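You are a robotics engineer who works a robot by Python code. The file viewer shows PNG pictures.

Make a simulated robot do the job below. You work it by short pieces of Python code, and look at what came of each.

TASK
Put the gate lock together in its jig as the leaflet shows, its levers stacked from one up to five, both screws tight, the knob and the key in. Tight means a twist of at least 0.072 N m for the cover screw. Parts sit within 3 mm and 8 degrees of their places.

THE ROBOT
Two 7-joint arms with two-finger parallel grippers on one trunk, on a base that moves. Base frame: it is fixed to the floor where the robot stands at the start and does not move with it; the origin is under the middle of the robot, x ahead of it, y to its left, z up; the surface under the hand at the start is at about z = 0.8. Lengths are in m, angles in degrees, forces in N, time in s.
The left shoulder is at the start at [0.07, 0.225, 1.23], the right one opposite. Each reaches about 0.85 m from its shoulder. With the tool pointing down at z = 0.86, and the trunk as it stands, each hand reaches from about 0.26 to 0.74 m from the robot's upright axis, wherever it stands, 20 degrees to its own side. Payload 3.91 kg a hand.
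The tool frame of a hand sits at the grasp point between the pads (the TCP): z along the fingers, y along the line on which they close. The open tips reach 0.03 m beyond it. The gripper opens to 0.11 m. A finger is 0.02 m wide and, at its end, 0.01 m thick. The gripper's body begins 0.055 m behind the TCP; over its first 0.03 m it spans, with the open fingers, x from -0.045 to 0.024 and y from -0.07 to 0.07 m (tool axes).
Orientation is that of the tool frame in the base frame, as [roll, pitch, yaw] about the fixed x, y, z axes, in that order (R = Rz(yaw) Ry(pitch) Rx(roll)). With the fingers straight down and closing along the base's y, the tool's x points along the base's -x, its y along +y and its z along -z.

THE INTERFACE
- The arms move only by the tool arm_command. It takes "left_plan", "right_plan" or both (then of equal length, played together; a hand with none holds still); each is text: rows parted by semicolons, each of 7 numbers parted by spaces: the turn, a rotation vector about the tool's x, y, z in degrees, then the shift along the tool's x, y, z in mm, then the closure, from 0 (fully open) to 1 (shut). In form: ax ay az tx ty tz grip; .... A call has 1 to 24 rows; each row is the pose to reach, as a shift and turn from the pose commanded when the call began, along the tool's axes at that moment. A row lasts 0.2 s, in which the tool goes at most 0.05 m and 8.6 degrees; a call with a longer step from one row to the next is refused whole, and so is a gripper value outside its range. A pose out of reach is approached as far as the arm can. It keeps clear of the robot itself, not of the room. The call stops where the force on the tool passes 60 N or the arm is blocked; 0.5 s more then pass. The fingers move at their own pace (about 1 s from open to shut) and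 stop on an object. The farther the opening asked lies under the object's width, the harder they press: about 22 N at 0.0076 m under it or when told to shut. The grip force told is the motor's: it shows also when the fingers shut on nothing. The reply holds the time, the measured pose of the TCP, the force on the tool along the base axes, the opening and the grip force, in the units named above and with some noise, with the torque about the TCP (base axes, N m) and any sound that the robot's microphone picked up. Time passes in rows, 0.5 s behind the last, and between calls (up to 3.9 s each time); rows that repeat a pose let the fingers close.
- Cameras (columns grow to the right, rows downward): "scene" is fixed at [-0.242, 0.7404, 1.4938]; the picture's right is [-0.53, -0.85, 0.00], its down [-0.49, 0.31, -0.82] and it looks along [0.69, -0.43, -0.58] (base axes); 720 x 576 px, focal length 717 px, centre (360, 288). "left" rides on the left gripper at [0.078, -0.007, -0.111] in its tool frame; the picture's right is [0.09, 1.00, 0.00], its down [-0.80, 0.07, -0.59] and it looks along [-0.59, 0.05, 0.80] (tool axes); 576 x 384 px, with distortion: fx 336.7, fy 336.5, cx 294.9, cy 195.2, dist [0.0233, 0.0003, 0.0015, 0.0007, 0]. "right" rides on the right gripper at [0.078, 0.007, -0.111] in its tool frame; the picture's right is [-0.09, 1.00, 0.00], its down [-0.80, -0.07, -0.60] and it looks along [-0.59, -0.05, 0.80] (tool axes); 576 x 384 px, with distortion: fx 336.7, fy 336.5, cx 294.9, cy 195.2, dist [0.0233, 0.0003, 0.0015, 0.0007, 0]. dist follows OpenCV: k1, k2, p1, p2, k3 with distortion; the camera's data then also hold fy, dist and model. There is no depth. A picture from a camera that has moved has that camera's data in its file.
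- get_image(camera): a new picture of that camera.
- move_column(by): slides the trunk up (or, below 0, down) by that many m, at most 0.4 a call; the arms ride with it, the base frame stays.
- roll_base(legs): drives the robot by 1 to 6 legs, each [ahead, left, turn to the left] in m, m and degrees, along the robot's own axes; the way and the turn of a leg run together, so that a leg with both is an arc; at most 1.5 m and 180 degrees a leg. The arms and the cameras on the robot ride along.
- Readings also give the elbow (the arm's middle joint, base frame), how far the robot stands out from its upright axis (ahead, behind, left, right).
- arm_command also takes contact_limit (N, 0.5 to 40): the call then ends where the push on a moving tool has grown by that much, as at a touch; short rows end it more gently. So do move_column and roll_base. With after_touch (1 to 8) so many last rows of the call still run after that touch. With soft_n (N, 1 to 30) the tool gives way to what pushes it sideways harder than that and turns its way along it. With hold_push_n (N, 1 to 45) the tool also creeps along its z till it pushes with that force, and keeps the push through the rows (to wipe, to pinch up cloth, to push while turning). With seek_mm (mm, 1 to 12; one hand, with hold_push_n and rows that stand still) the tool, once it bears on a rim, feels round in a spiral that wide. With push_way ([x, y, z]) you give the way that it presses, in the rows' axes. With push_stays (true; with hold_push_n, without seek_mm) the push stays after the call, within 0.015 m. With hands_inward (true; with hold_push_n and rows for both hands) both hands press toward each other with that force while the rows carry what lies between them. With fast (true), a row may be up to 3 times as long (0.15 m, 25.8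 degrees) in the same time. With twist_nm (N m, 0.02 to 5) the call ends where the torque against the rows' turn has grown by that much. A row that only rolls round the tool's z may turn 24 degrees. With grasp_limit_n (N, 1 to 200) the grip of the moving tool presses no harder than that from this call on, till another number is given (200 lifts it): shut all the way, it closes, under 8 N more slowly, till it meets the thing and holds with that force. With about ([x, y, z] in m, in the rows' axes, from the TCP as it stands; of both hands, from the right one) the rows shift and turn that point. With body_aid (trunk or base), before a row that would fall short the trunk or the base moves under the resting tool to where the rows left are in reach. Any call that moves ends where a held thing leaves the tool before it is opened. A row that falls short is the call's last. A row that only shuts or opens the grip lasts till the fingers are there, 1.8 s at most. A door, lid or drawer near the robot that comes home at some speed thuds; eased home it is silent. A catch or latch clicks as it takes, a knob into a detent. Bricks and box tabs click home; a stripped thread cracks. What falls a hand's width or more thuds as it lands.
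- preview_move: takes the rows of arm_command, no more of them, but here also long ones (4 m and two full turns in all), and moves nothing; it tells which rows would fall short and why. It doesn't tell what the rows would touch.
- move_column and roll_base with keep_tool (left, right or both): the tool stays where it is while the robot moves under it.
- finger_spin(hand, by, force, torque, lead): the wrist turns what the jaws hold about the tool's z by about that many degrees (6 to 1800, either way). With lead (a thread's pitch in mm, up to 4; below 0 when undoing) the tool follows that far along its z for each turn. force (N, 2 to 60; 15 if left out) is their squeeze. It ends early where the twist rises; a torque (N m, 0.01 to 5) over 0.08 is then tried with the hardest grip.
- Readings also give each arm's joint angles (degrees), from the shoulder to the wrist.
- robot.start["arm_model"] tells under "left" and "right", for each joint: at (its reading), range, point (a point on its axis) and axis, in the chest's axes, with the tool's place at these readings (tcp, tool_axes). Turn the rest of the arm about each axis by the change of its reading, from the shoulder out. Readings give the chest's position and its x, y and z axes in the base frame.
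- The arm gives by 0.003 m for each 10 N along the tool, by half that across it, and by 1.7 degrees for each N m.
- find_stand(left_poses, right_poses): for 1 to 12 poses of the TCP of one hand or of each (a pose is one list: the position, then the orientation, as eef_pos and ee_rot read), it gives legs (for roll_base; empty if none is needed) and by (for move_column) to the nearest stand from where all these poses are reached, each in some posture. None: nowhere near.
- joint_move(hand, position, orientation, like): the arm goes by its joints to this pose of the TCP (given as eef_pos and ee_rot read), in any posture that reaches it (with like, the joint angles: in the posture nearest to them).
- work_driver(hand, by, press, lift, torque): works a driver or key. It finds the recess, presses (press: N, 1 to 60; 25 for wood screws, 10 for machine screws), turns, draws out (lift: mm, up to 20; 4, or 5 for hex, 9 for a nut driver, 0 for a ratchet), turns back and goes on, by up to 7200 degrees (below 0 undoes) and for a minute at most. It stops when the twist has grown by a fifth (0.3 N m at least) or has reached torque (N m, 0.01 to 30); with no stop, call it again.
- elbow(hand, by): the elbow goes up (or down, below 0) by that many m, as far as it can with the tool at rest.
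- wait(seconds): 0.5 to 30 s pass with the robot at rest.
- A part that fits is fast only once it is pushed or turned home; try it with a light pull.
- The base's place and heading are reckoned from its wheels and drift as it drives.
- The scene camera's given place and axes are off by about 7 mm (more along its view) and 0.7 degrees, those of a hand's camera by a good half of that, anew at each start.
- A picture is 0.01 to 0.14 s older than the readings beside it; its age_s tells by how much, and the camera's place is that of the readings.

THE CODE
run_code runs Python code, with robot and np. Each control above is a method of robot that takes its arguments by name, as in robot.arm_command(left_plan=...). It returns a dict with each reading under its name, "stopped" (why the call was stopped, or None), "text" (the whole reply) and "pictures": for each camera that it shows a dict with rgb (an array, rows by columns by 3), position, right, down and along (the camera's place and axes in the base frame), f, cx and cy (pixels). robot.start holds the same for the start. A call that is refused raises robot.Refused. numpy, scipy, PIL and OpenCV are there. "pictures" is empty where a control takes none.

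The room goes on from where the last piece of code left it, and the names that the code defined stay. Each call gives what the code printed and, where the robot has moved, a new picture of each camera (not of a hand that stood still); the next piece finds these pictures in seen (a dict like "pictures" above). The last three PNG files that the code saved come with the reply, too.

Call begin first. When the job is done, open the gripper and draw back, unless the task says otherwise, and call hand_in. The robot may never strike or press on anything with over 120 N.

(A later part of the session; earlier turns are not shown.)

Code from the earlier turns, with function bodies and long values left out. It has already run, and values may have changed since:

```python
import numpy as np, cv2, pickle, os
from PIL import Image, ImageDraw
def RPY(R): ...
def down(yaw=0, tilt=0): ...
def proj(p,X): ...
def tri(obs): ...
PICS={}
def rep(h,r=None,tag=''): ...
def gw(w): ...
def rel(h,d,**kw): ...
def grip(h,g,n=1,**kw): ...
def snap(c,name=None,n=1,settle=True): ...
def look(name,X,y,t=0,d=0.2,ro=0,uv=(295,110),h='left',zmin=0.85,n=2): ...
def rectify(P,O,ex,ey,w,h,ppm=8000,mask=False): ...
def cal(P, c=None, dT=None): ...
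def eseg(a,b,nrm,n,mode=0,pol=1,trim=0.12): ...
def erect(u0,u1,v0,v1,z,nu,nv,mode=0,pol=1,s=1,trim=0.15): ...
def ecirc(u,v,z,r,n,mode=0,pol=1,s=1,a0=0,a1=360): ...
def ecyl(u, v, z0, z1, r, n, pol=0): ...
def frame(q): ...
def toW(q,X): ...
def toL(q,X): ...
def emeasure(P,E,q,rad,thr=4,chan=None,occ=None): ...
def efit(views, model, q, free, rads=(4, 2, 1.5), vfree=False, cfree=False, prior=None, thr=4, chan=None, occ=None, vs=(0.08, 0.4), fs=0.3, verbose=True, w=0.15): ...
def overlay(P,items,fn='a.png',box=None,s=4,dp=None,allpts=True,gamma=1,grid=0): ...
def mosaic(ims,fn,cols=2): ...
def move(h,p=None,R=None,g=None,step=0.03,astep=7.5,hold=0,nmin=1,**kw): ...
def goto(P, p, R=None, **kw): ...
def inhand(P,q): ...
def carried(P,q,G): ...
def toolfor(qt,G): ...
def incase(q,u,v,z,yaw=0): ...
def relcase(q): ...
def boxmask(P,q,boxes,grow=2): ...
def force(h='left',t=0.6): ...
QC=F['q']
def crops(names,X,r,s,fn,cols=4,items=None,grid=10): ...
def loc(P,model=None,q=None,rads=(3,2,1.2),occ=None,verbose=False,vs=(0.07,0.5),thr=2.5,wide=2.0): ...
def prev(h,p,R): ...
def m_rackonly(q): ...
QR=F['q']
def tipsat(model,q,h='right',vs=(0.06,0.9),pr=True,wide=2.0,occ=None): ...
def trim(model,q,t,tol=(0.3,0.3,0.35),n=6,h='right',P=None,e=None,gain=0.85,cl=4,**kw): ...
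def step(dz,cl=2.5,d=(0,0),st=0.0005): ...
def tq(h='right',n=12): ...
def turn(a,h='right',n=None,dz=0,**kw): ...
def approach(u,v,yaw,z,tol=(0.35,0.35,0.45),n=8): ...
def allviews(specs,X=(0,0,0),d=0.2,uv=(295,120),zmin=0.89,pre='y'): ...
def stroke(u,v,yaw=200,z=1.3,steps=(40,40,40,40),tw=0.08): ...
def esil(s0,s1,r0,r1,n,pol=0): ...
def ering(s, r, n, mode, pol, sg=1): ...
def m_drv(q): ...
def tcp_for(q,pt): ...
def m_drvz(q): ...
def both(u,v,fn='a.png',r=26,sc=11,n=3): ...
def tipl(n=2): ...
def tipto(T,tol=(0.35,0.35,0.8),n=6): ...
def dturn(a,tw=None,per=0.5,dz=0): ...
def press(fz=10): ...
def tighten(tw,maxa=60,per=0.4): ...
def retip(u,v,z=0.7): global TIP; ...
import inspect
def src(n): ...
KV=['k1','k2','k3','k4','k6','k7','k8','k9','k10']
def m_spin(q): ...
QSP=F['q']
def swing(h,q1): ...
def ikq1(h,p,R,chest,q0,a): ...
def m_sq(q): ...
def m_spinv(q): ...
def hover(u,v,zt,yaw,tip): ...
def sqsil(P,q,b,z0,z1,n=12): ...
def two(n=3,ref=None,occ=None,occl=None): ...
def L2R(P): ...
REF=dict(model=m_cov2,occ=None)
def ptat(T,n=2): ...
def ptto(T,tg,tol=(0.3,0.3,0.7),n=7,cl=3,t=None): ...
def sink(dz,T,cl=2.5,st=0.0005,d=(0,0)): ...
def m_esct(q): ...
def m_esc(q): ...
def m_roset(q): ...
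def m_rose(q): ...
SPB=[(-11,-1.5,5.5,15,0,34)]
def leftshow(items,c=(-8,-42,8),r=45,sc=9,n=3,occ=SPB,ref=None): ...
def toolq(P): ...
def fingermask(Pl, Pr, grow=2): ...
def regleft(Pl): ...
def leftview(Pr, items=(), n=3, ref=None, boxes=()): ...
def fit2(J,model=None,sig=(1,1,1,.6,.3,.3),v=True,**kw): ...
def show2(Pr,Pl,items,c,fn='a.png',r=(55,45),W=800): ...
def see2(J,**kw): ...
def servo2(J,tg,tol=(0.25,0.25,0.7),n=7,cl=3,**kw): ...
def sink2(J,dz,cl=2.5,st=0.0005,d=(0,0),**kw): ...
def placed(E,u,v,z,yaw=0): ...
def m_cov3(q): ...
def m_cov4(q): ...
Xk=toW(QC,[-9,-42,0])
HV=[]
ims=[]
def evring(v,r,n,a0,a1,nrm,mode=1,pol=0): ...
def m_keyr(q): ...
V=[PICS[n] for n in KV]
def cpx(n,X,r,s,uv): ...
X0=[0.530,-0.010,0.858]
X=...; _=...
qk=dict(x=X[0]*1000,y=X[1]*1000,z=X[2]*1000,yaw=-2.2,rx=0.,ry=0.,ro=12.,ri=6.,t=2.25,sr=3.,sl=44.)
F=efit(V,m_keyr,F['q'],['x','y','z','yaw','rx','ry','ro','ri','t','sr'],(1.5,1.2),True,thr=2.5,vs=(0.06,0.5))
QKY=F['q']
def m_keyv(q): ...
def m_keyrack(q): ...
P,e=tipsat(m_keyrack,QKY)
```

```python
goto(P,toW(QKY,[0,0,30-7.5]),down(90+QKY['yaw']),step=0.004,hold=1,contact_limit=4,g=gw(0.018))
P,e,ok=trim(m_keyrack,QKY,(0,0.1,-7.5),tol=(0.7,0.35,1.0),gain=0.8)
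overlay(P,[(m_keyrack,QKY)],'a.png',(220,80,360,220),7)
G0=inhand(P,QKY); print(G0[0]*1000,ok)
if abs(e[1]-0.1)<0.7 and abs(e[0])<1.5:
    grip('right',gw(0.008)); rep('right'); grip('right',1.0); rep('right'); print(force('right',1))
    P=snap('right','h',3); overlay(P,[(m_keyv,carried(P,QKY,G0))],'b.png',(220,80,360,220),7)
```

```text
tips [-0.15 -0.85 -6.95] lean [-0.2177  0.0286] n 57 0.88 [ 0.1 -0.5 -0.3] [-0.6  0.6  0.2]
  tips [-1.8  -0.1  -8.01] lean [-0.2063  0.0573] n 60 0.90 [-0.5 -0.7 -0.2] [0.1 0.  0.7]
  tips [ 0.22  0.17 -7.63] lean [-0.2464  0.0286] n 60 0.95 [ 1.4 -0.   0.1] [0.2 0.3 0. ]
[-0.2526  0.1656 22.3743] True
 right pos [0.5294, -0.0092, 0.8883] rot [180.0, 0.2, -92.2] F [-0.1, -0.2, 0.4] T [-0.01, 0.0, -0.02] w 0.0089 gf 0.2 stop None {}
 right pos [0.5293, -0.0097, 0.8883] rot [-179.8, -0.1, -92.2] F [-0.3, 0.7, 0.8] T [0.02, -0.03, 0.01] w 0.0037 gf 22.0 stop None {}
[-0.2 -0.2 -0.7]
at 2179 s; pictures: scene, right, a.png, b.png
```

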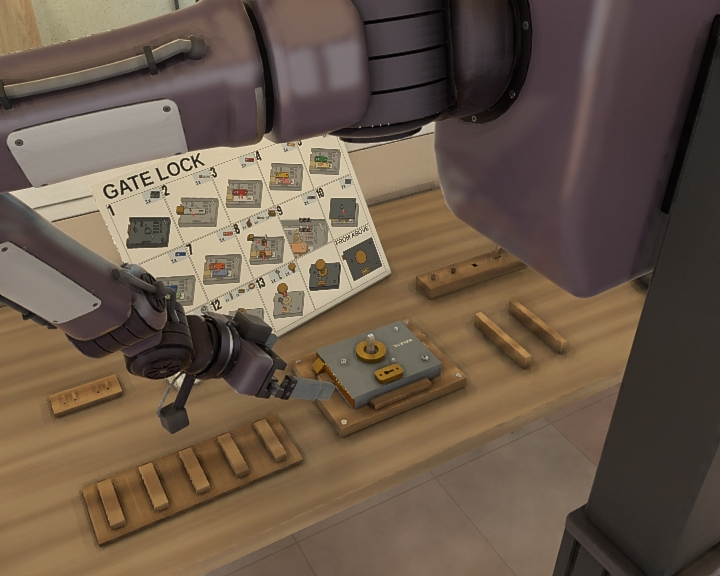

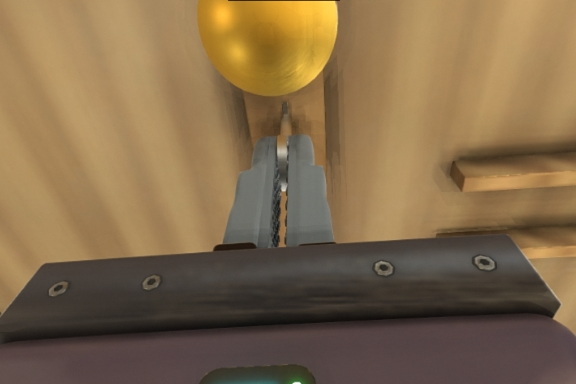

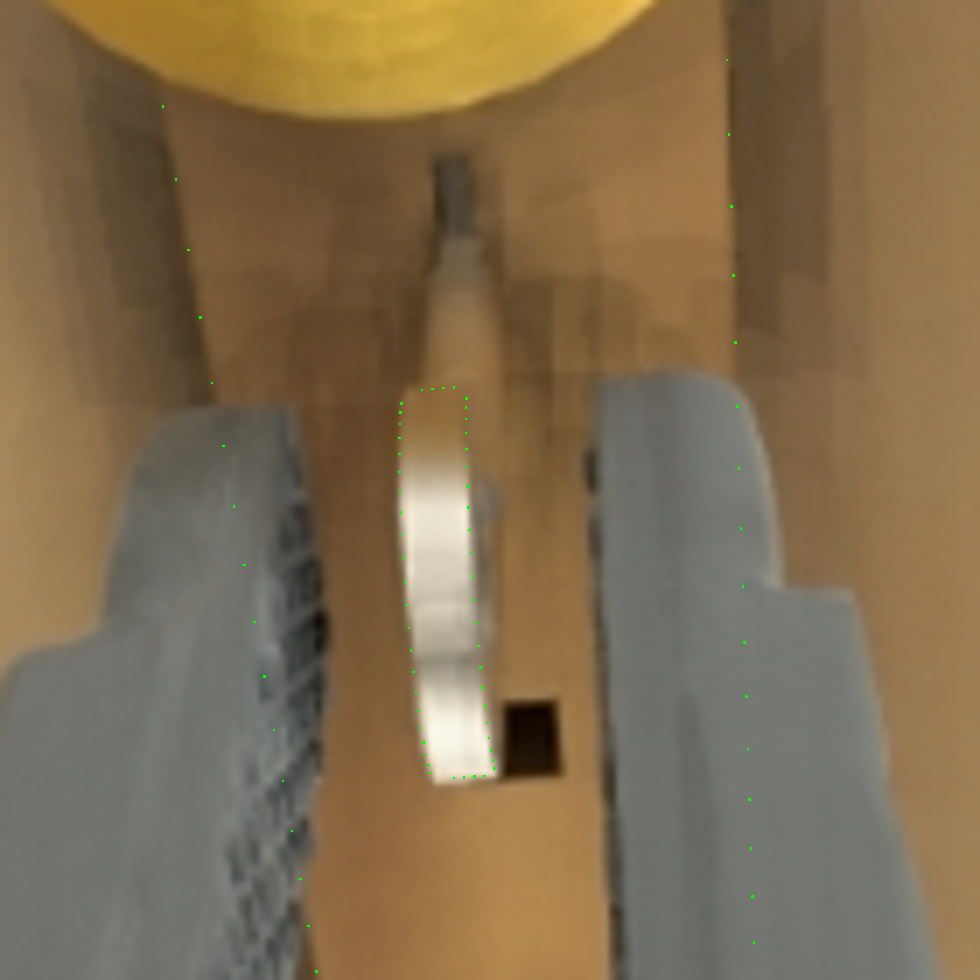

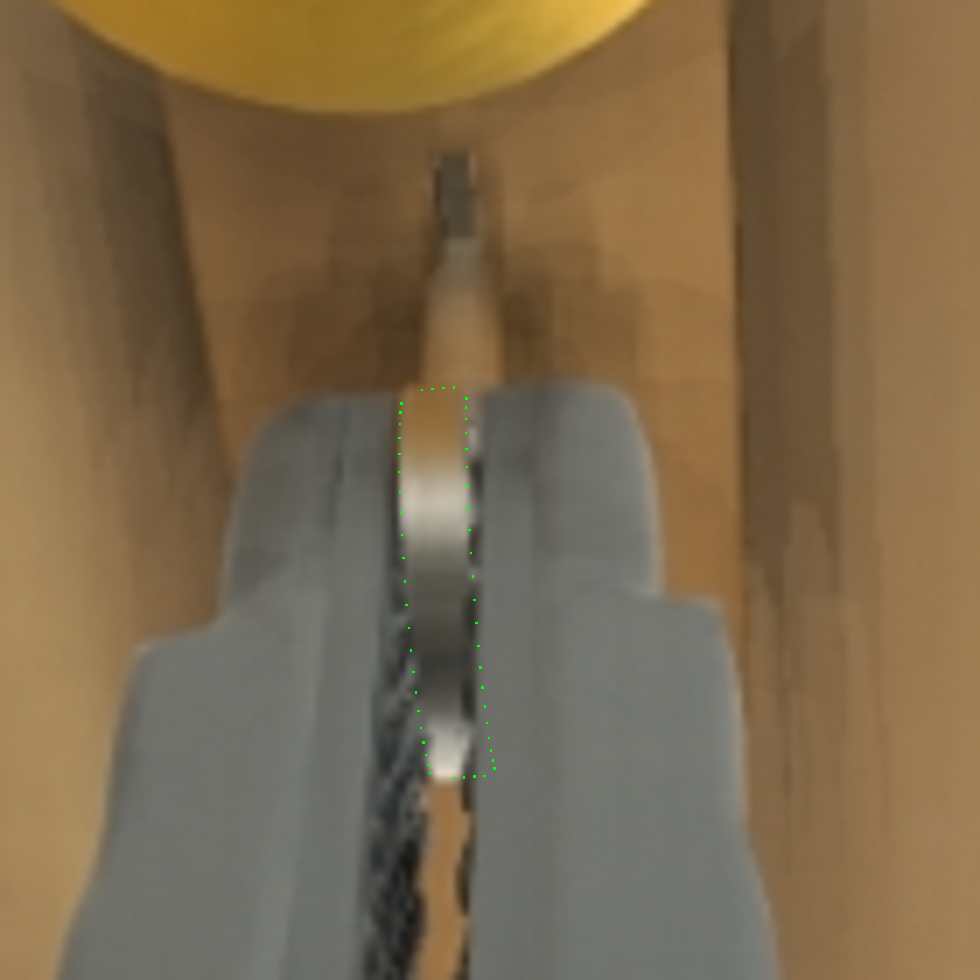

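```python
GK=(G0[0].copy(),G0[1].copy())
r=rel('right',[0,0,0.024],step=0.002,contact_limit=6); rep('right')
if not r['stopped']:
    rel('right',[0,0,0.075],step=0.012)
    p,R=toolfor(incase(QKY,-12,-42,64.5+22,90),GK); print(p,RPY(R),prev('right',[0.39,0.15,0.99],R))
    move('right',[0.39,0.15,0.99],R); print(prev('right',[p[0],p[1],0.985],R)); move('right',[p[0],p[1],0.985],R); move('right',p,R,step=0.01,contact_limit=4); rep('right')
    Pr=snap('right','tr',3); loc(Pr,model=m_cov4,q=QC,occ=lambda P,q:boxmask(P,QC,SPB,1),vs=(0.07,0.6),verbose=True)
    qk=carried(Pr,QKY,GK); print(relcase(qk))
    KB=[(-13,13,-3,3,-14,13),(-3,12,-3,3,-66,-13)]
    Pl=leftview(Pr,[(qk,KB)],ref=m_cov4,boxes=SPB); print(Pl['n'])
    show2(Pr,Pl,[(m_cov4,QC),(m_keyr,qk)],(-12,-42,50),r=(55,55),W=900)
    PICS['kr1']=Pr; PICS['kl1']=Pl
```

```text
right pos [0.5276, -0.0114, 0.9122] rot [-179.8, -0.1, -92.2] F [0.3, 0.2, -0.9] T [-0.01, -0.02, 0.04] w 0.0037 gf 21.7 stop None {}
[0.3619 0.3287 0.9462] [-179.9704    0.2488   -2.4418] every row is in reach
every row is in reach
 right pos [0.362, 0.3278, 0.9457] rot [179.8, 0.1, -2.6] F [0.1, -0.2, -0.3] T [-0.02, 0.0, -0.01] w 0.0037 gf 22.4 stop None {}
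loc n 154 med 0.14 inl 0.92 [-0.01 -0.03 -0.01  0.6   0.02 -0.82]
[-11.98 -40.43  85.85  89.86  -0.2   -0.24]
(174, np.float64(0.9310344827586207))
at 2192 s; pictures: scene, right, a.png
```

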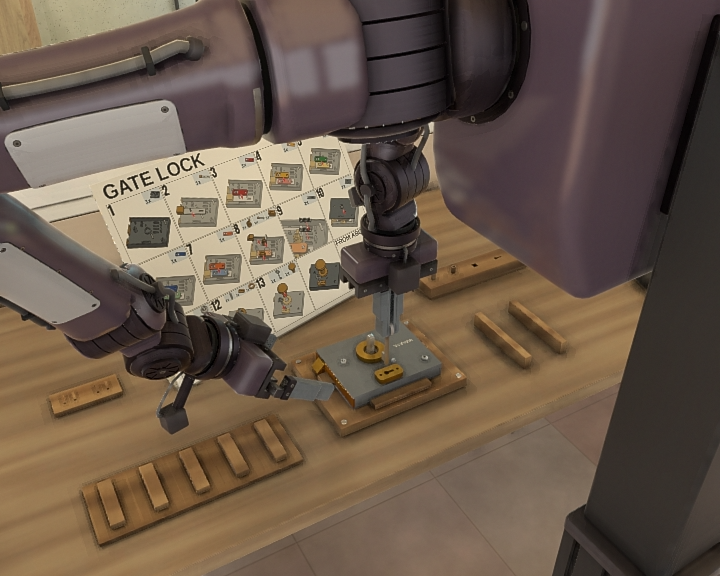

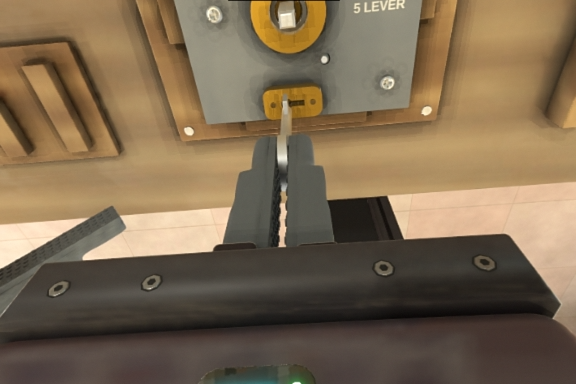

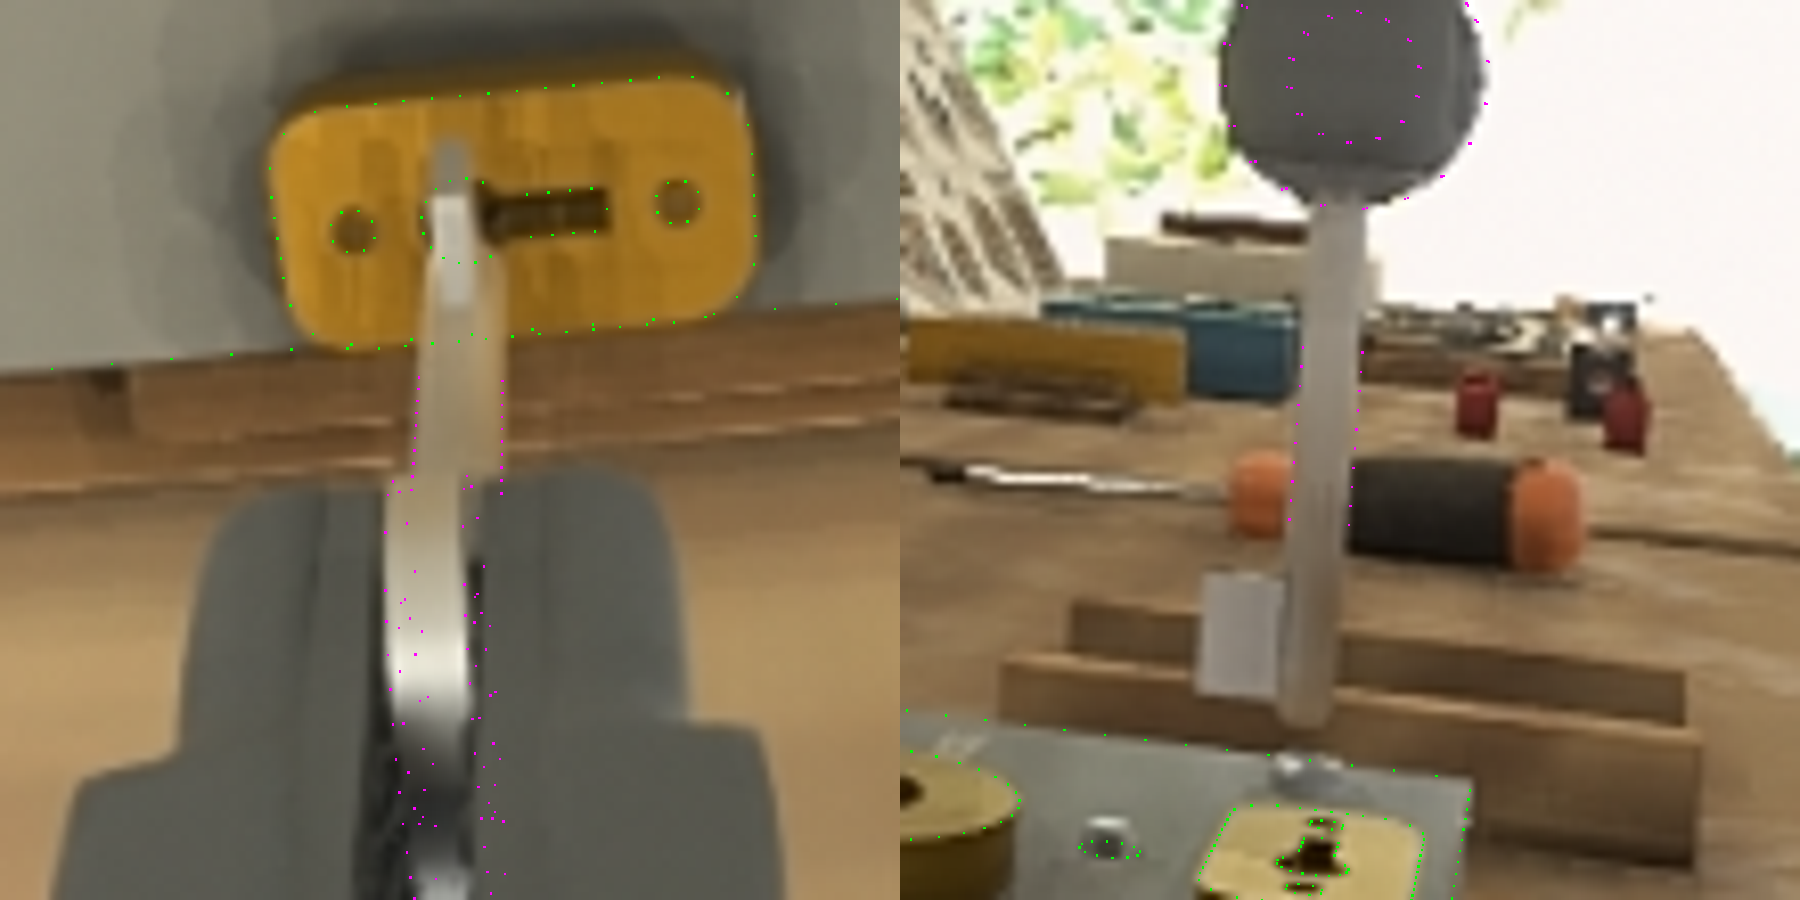

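```python
Pr,Pl=PICS['kr1'],PICS['kl1']
def m_ktip(q):
    # origin at the tip's centre; seen broadside from the +v face
    b=q['bt']
    return np.vstack([ecyl(0,0,17,48,q['sr'],16,0),
        eseg((q['bu'],b,q['b0']),(q['bu'],b,q['b1']),(1,0,0),6,1,0,.15),eseg((3.5,b,q['b0']),(q['bu'],b,q['b0']),(0,0,-1),5,1,0,.2),
        eseg((3.5,-b,q['b1']),(q['bu'],-b,q['b1']),(0,0,1),5,1,0,.2),ecirc(0,0,0,2.4,3,1,0,1,50,130)])
o=toW(qk,[0,0,-64.5])*1000; qt=dict(x=o[0],y=o[1],z=o[2],yaw=qk['yaw'],rx=qk['rx'],ry=qk['ry'],sr=2.9,bu=11.,bt=1.3,b0=3.,b1=15.); qt={k:float(v) for k,v in qt.items()}
print(toL(qt,cal(Pl)['position']),toL(qt,cal(Pr)['position']))
F=efit([Pl],m_ktip,qt,['x','z','ry','bu','b0','b1','sr'],(2.5,1.5,1.2),thr=2.0); qt1=F['q']; print(relcase(qt),relcase(qt1))
a,b=proj(cal(Pl),toW(qt1,[0,0,20])); overlay(Pl,[(m_ktip,qt1)],None,(a-25,b-40,a+25,b+45),12).rotate(180).save('a.png')
print((inhand(Pr,qt)[0]*1000).round(2),(inhand(Pr,qt1)[0]*1000).round(2))
def m_kend(q):
    # as the hand camera sees it: shaft sides, and the bit's top face
    b=q['bt']
    return np.vstack([ecyl(0,0,18,36,q['sr'],14,0),erect(4.5,q['bu'],-b,b,q['b1'],5,0,1,1,1,.1),eseg((q['bu'],-b,q['b0']),(q['bu'],b,q['b0']),(1,0,0),2,1,0,.35),eseg((q['bu'],-b,q['b1']),(q['bu'],b,q['b1']),(1,0,0),2,1,0,.35)])
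overlay(Pr,[(m_kend,qt1)],'b.png',(260,85,310,145),16)
```

```text
[-22.5668 273.348   59.1807] [ 81.1065 -10.7157 198.9171]
n 50 med 0.1 inl 0.94 x=363.41(0.40) z=859.30(0.32) ry=0.15(0.69) bu=10.57(0.39) b0=1.98(0.42) b1=13.96(0.46) sr=2.95(0.12) 
[-11.75 -40.16  21.35  89.86  -0.2   -0.24] [-11.75 -40.09  21.99  89.86  -0.2    0.15]
[ 0.03  0.2  86.87] [ 0.09  0.2  86.24]
at 2192 s; pictures: a.png, b.png
```

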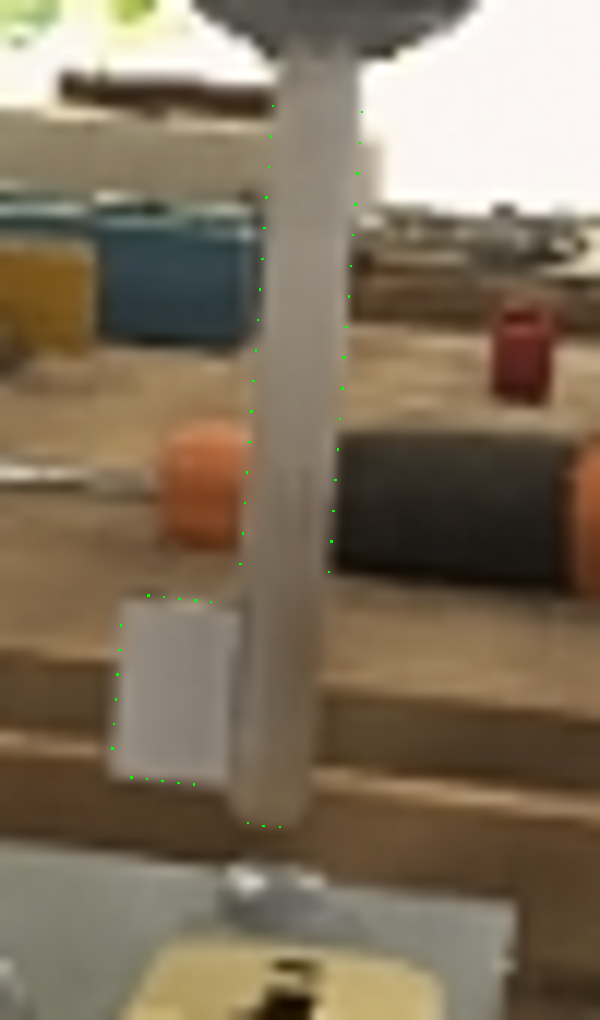

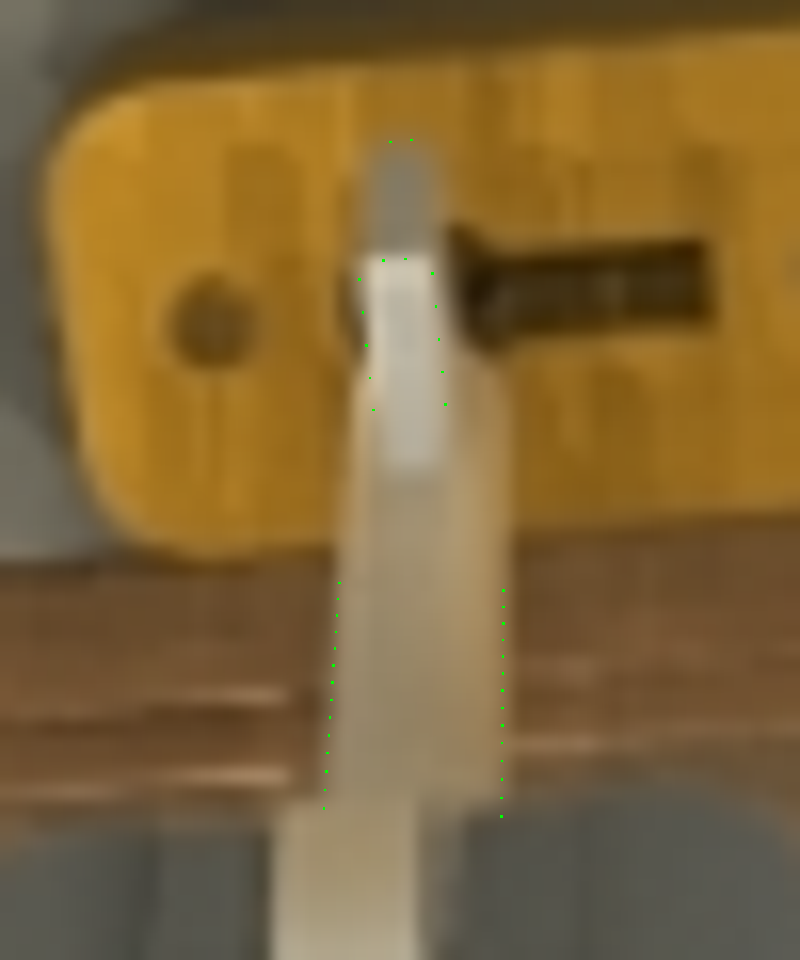

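```python
GT=inhand(Pr,qt1); TK=GT[0]*1000; QKT=dict(qt1)
REF.update(model=m_cov4,occ=lambda P,q:boxmask(P,QC,SPB,1)&boxmask(P,carried(P,QKT,GT),[(-3,11,-3,3,0,16),(-3,3,-3,3,0,52)],1))
p,R=toolfor(incase(QKT,-12.05,-42,20,0.15),GT); print(prev('right',p,R))
move('right',p,R,astep=6); t=ptat(TK)
t,ok=ptto(TK,(-12.05,-42,10.2),tol=(0.3,0.3,0.8),t=t)
def keyshow():
    Pr=snap('right','tr',3); loc(Pr,model=m_cov4,q=QC,occ=REF['occ'],vs=(0.07,0.6)); q=carried(Pr,QKT,GT)
    Pl=leftview(Pr,[(q,[(-3,11,-3,3,0,16),(-3,3,-3,3,0,52)])],ref=m_cov4,boxes=SPB); print(relcase(q),Pl['n'])
    show2(Pr,Pl,[(m_cov4,QC),(m_kend,q)],(-10,-42,18),r=(40,35),W=880); return Pr,Pl,q
keyshow(); print(ok)
```

```text
every row is in reach
  pt [-10.81 -40.97  19.53] yaw 90.24 lean [ 0.27 -0.1 ] n 139 0.96 [0.1 0.  0.1]
  pt [-12.16 -41.33   9.19] yaw 90.26 lean [ 0.18 -0.08] n 134 0.96 [ 0.5 -0.1 -0.5]
  pt [-11.88 -41.88  10.47] yaw 90.28 lean [ 0.23 -0.03] n 137 0.95 [ 0.7 -0.7 -0.4]
[-11.87 -41.92  10.46   0.24  -0.06  -0.08] (138, np.float64(0.9710144927536232))
True
at 2200 s; pictures: scene, right, a.png
```

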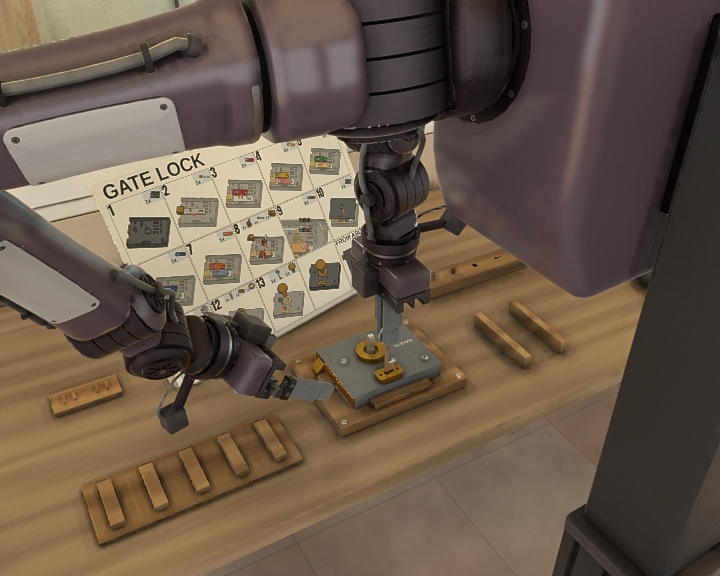

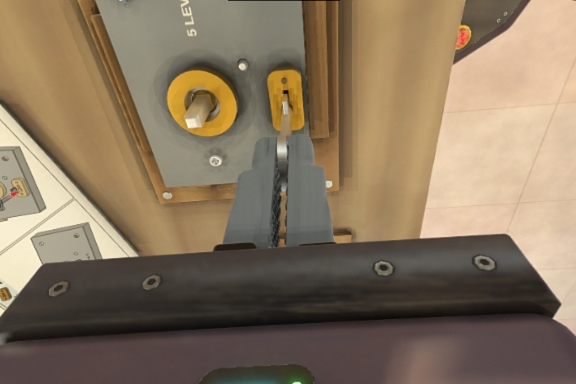

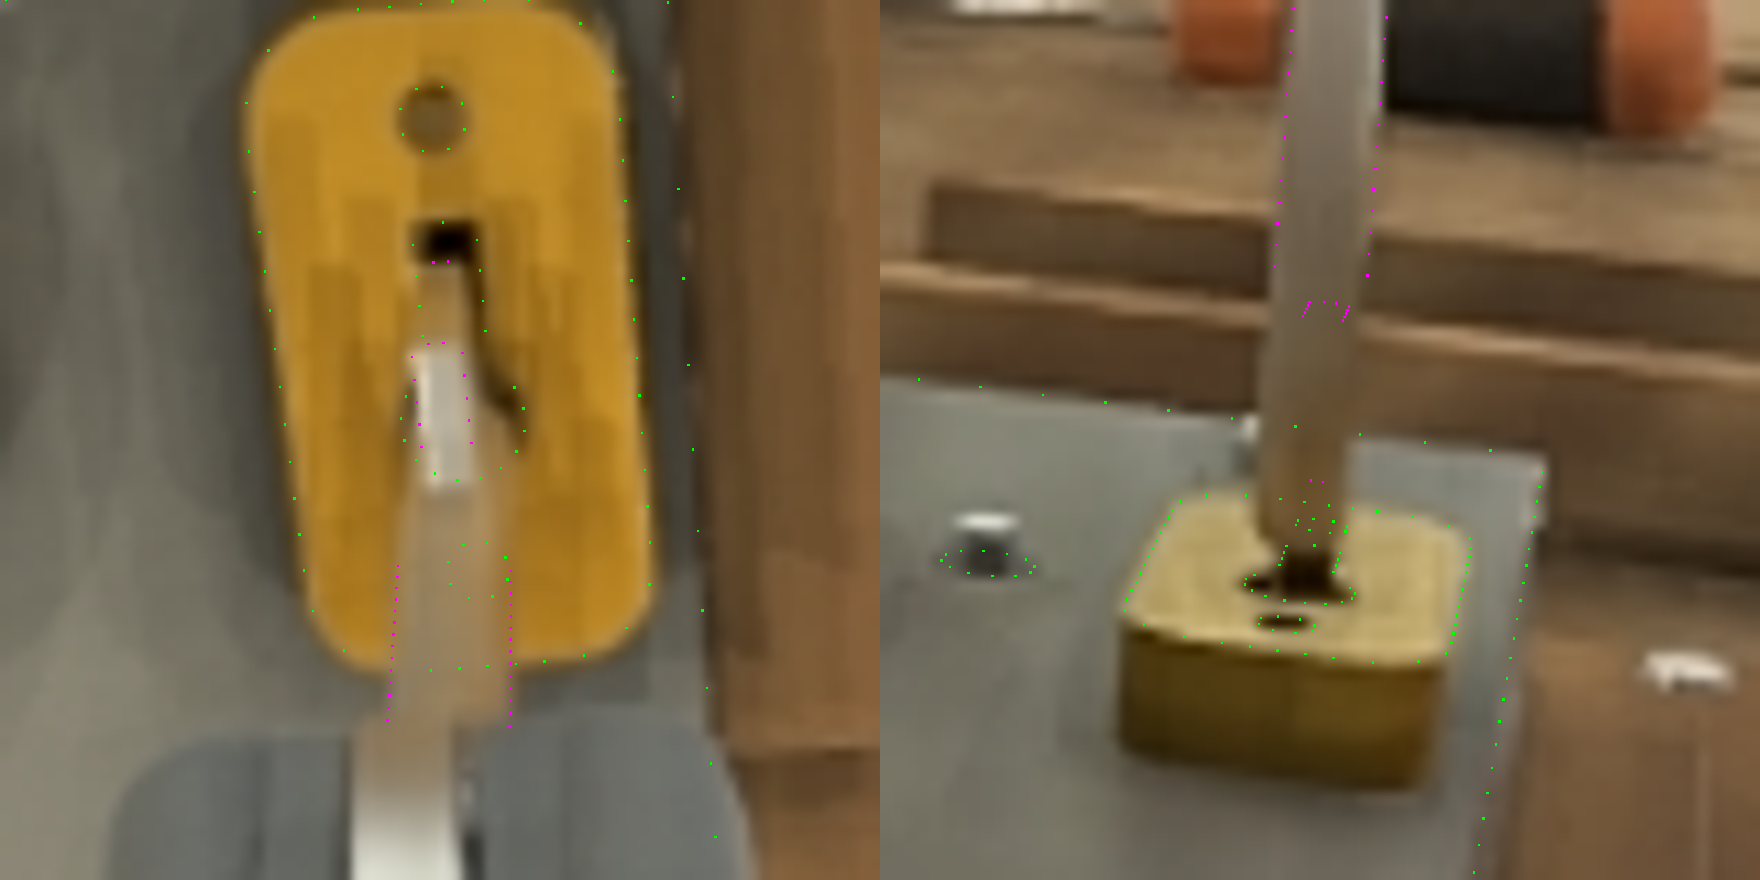

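```python
for dz in (-7,-8,-9,-9):
    d=np.clip(np.array([-12.05,-42])-t[:2],-0.4,0.4)
    t,st=sink(dz,TK,cl=3,st=0.0006,d=d)
    if st: break
keyshow(); print(force('right',1))
```

```text
free [] [-0.1, -0.4, -0.3]
  pt [-12.24 -42.59   4.02] yaw 90.24 lean [ 0.19 -0.06] n 134 0.96 [ 0.1  0.8 -0.3]
free [] [-0.2, -0.4, 0.5]
  pt [-11.89 -42.2   -4.35] yaw 90.24 lean [ 0.17 -0.08] n 127 0.94 [ 0.6 -0.1 -0.3]
free [] [0.0, 0.1, -0.7]
  pt [-12.44 -42.39 -12.8 ] yaw 90.25 lean [ 0.25 -0.06] n 122 0.91 [ 0.1 -0.5  0.3]
stop [] [-1.3, 0.4, 0.3]
  pt [-11.79 -41.72 -19.1 ] yaw 90.28 lean [ 0.28 -0.05] n 114 0.95 [-0.4  0.4  0.7]
[-11.79 -41.72 -19.09   0.24  -0.08  -0.13] (125, np.float64(0.952))
[ 0.2 -0.7  0.4]
at 2216 s; pictures: scene, right, a.png
```

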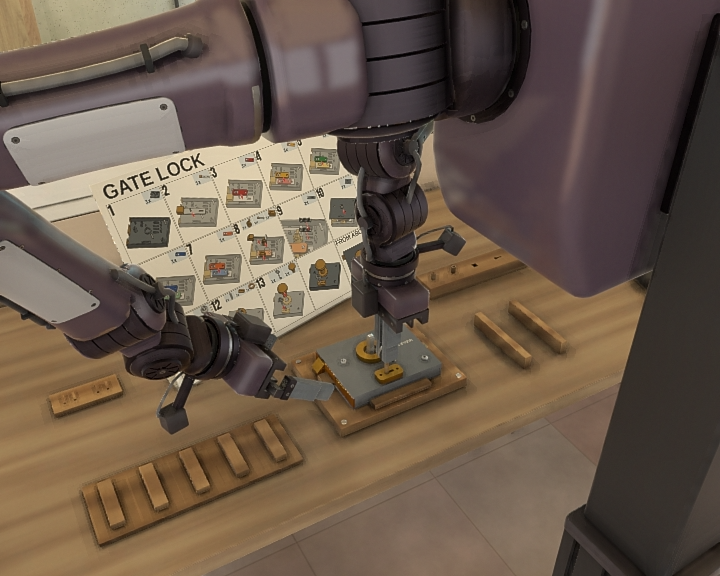

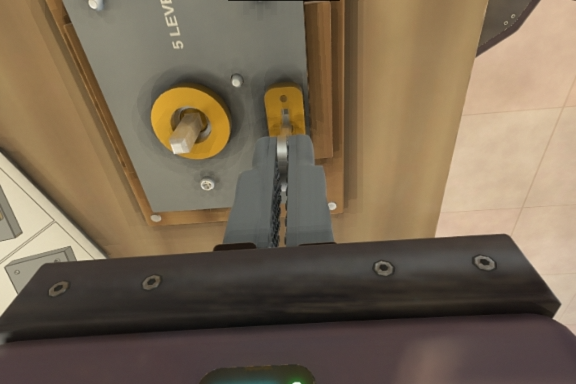

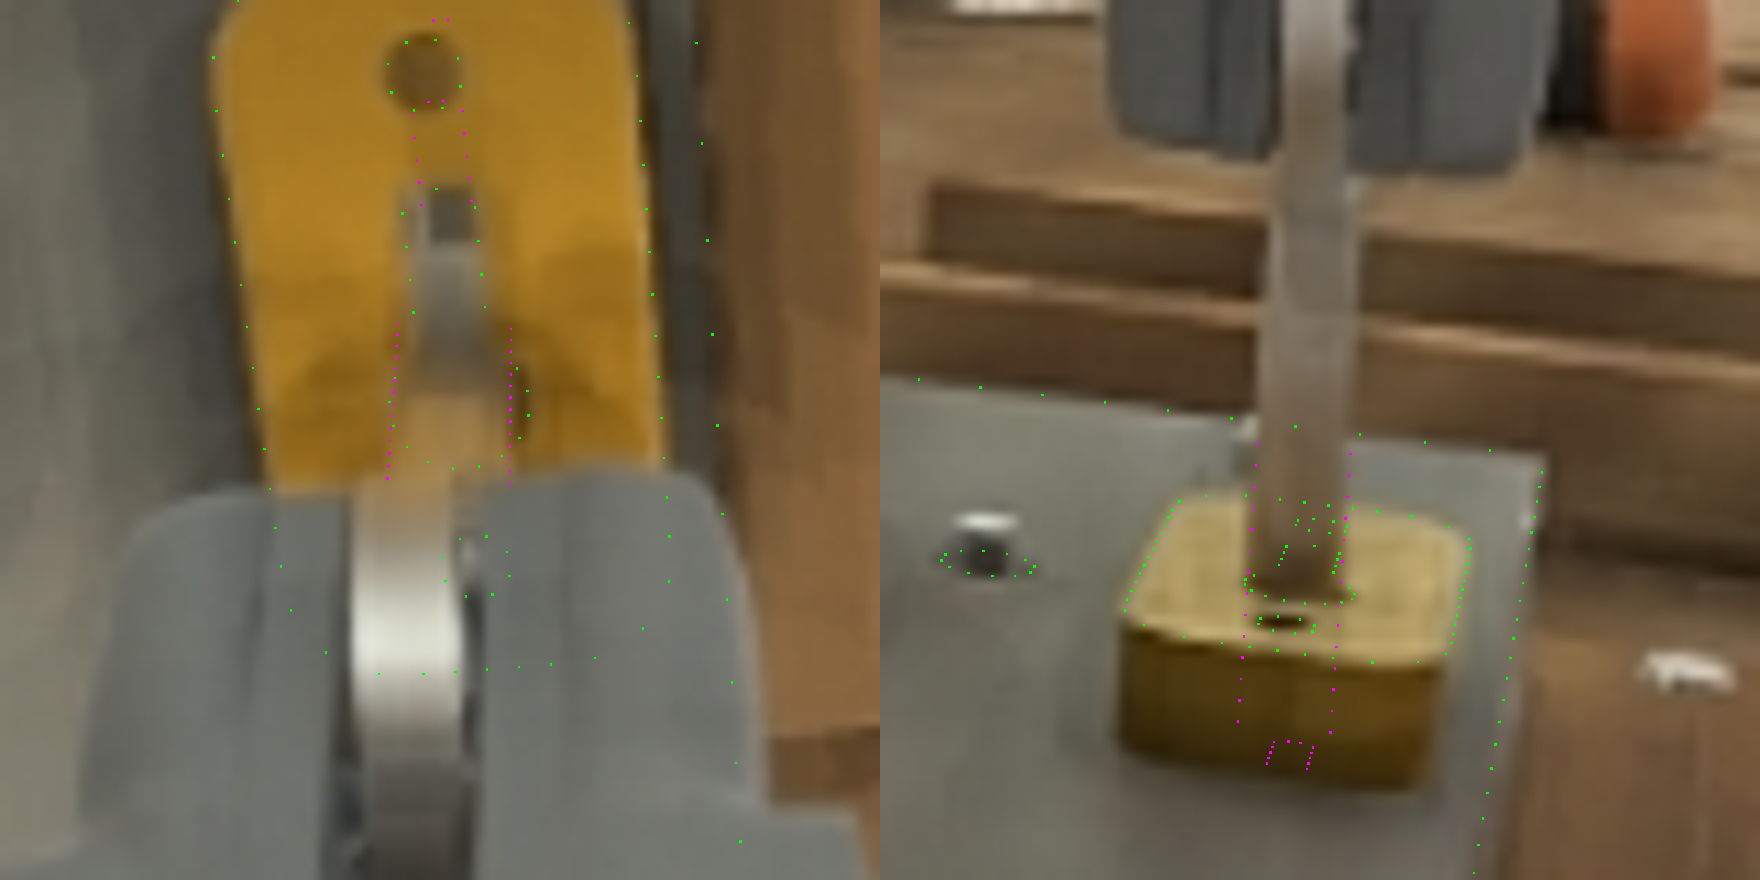

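```python
grip('right',gw(0.022)); rel('right',[0,0,0.03],step=0.005); rel('right',[0,0,0.02],step=0.012); grip('right',gw(0.09))
Xs_=toW(QC,[-8,-10,25]); SV=[]
for i,(y,t) in enumerate([(90,0),(135,0),(180,5),(225,0),(270,0),(315,0)]):
    n='u%d'%i
    if look(n,Xs_,y,t,0.19,h='right',zmin=0.915,n=3,uv=(290,95)) is not None: SV.append(n)
KYB=[(-25.5,1.5,-44.5,-39.5,31,58.5),(-15.5,-8.5,-45.5,-38.5,8,32)]
V=[PICS[n] for n in SV]
for P in V: loc(P,model=m_cov4,q=QC,occ=lambda P,q:boxmask(P,QC,SPB+KYB,1),vs=(0.07,0.6),verbose=True)
qsp={k:float(v) for k,v in incase(dict(QSP,len=22.),-6.2,10.4,33.1,1.3).items()}
qsp=efit(V,m_spin,qsp,['x','y','z','yaw','rx','ry'],(2,1.5,1.2),thr=2.5)['q']; print('spindle',relcase(qsp))
qky={k:float(v) for k,v in incase(dict(QKY,sl=35.),-12,-42,44.8,0).items()}
qky=efit(V,m_keyr,qky,['x','y','z','yaw','rx','ry'],(3,2,1.2),thr=2.5)['q']; print('key',relcase(qky))
crops(SV,Xs_,75,3.8,'a.png',cols=3,items=[(m_cov4,QC),(m_spin,qsp),(m_keyr,qky)])
crops(KV,[0.528,-0.070,0.85],70,3.4,'b.png',cols=3,grid=0)
```

```text
u0 [0.392  0.3374 0.945 ] [82.8, -3.5, -111.3, 98.7, -70.3, -10.4, 101.6] [0.0931, 0.262, 1.3526]
u1 [0.3823 0.3323 0.945 ] [88.9, -6.3, -117.1, 102.1, -63.6, -6.7, 62.1] [0.093, 0.2637, 1.3524]
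u2 [0.3732 0.3218 0.9458] [94.4, -10.1, -121.7, 107.1, -60.1, -9.3, 24.6] [0.0932, 0.2633, 1.3513]
u3 [0.3841 0.3121 0.945 ] [97.6, -7.5, -124.9, 106.8, -53.4, -2.6, -23.6] [0.0923, 0.2634, 1.3541]
u4 [0.3946 0.3088 0.945 ] [99.4, -8.1, -126.6, 105.3, -51.2, -0.2, -69.9] [0.0927, 0.2627, 1.3536]
u5 [0.4044 0.3139 0.945 ] [101.1, -9.4, -127.5, 104.3, -49.7, 1.6, -114.6] [0.0926, 0.2622, 1.3493]
loc n 147 med 0.13 inl 0.88 [-0.01  0.03 -0.   -0.62  0.02  0.05]
loc n 145 med 0.11 inl 0.94 [-0.02  0.01 -0.   -0.13  0.35 -0.55]
loc n 152 med 0.14 inl 0.97 [-0.02  0.02 -0.   -0.14 -0.1   0.41]
loc n 169 med 0.12 inl 0.90 [-0.02 -0.01  0.01  0.14  0.2   0.3 ]
loc n 129 med 0.11 inl 0.89 [ 0.    0.04  0.   -0.58  0.1   0.16]
loc n 165 med 0.08 inl 0.88 [ 0.03  0.01  0.01 -0.19  0.65  0.02]
n 215 med 0.19 inl 0.83 x=413.71(0.09) y=320.89(0.08) z=870.46(0.23) yaw=0.10(0.75) rx=0.12(0.40) ry=0.02(0.43) 
spindle [-6.65 10.47 33.16  2.58  0.12  0.02]
n 419 med 0.13 inl 0.92 x=362.04(0.03) y=328.81(0.07) z=882.21(0.11) yaw=-2.11(0.23) rx=0.16(0.11) ry=0.03(0.18) 
key [-12.32 -41.49  44.9    0.37   0.16   0.03]
at 2233 s; pictures: scene, right, a.png, b.png
```

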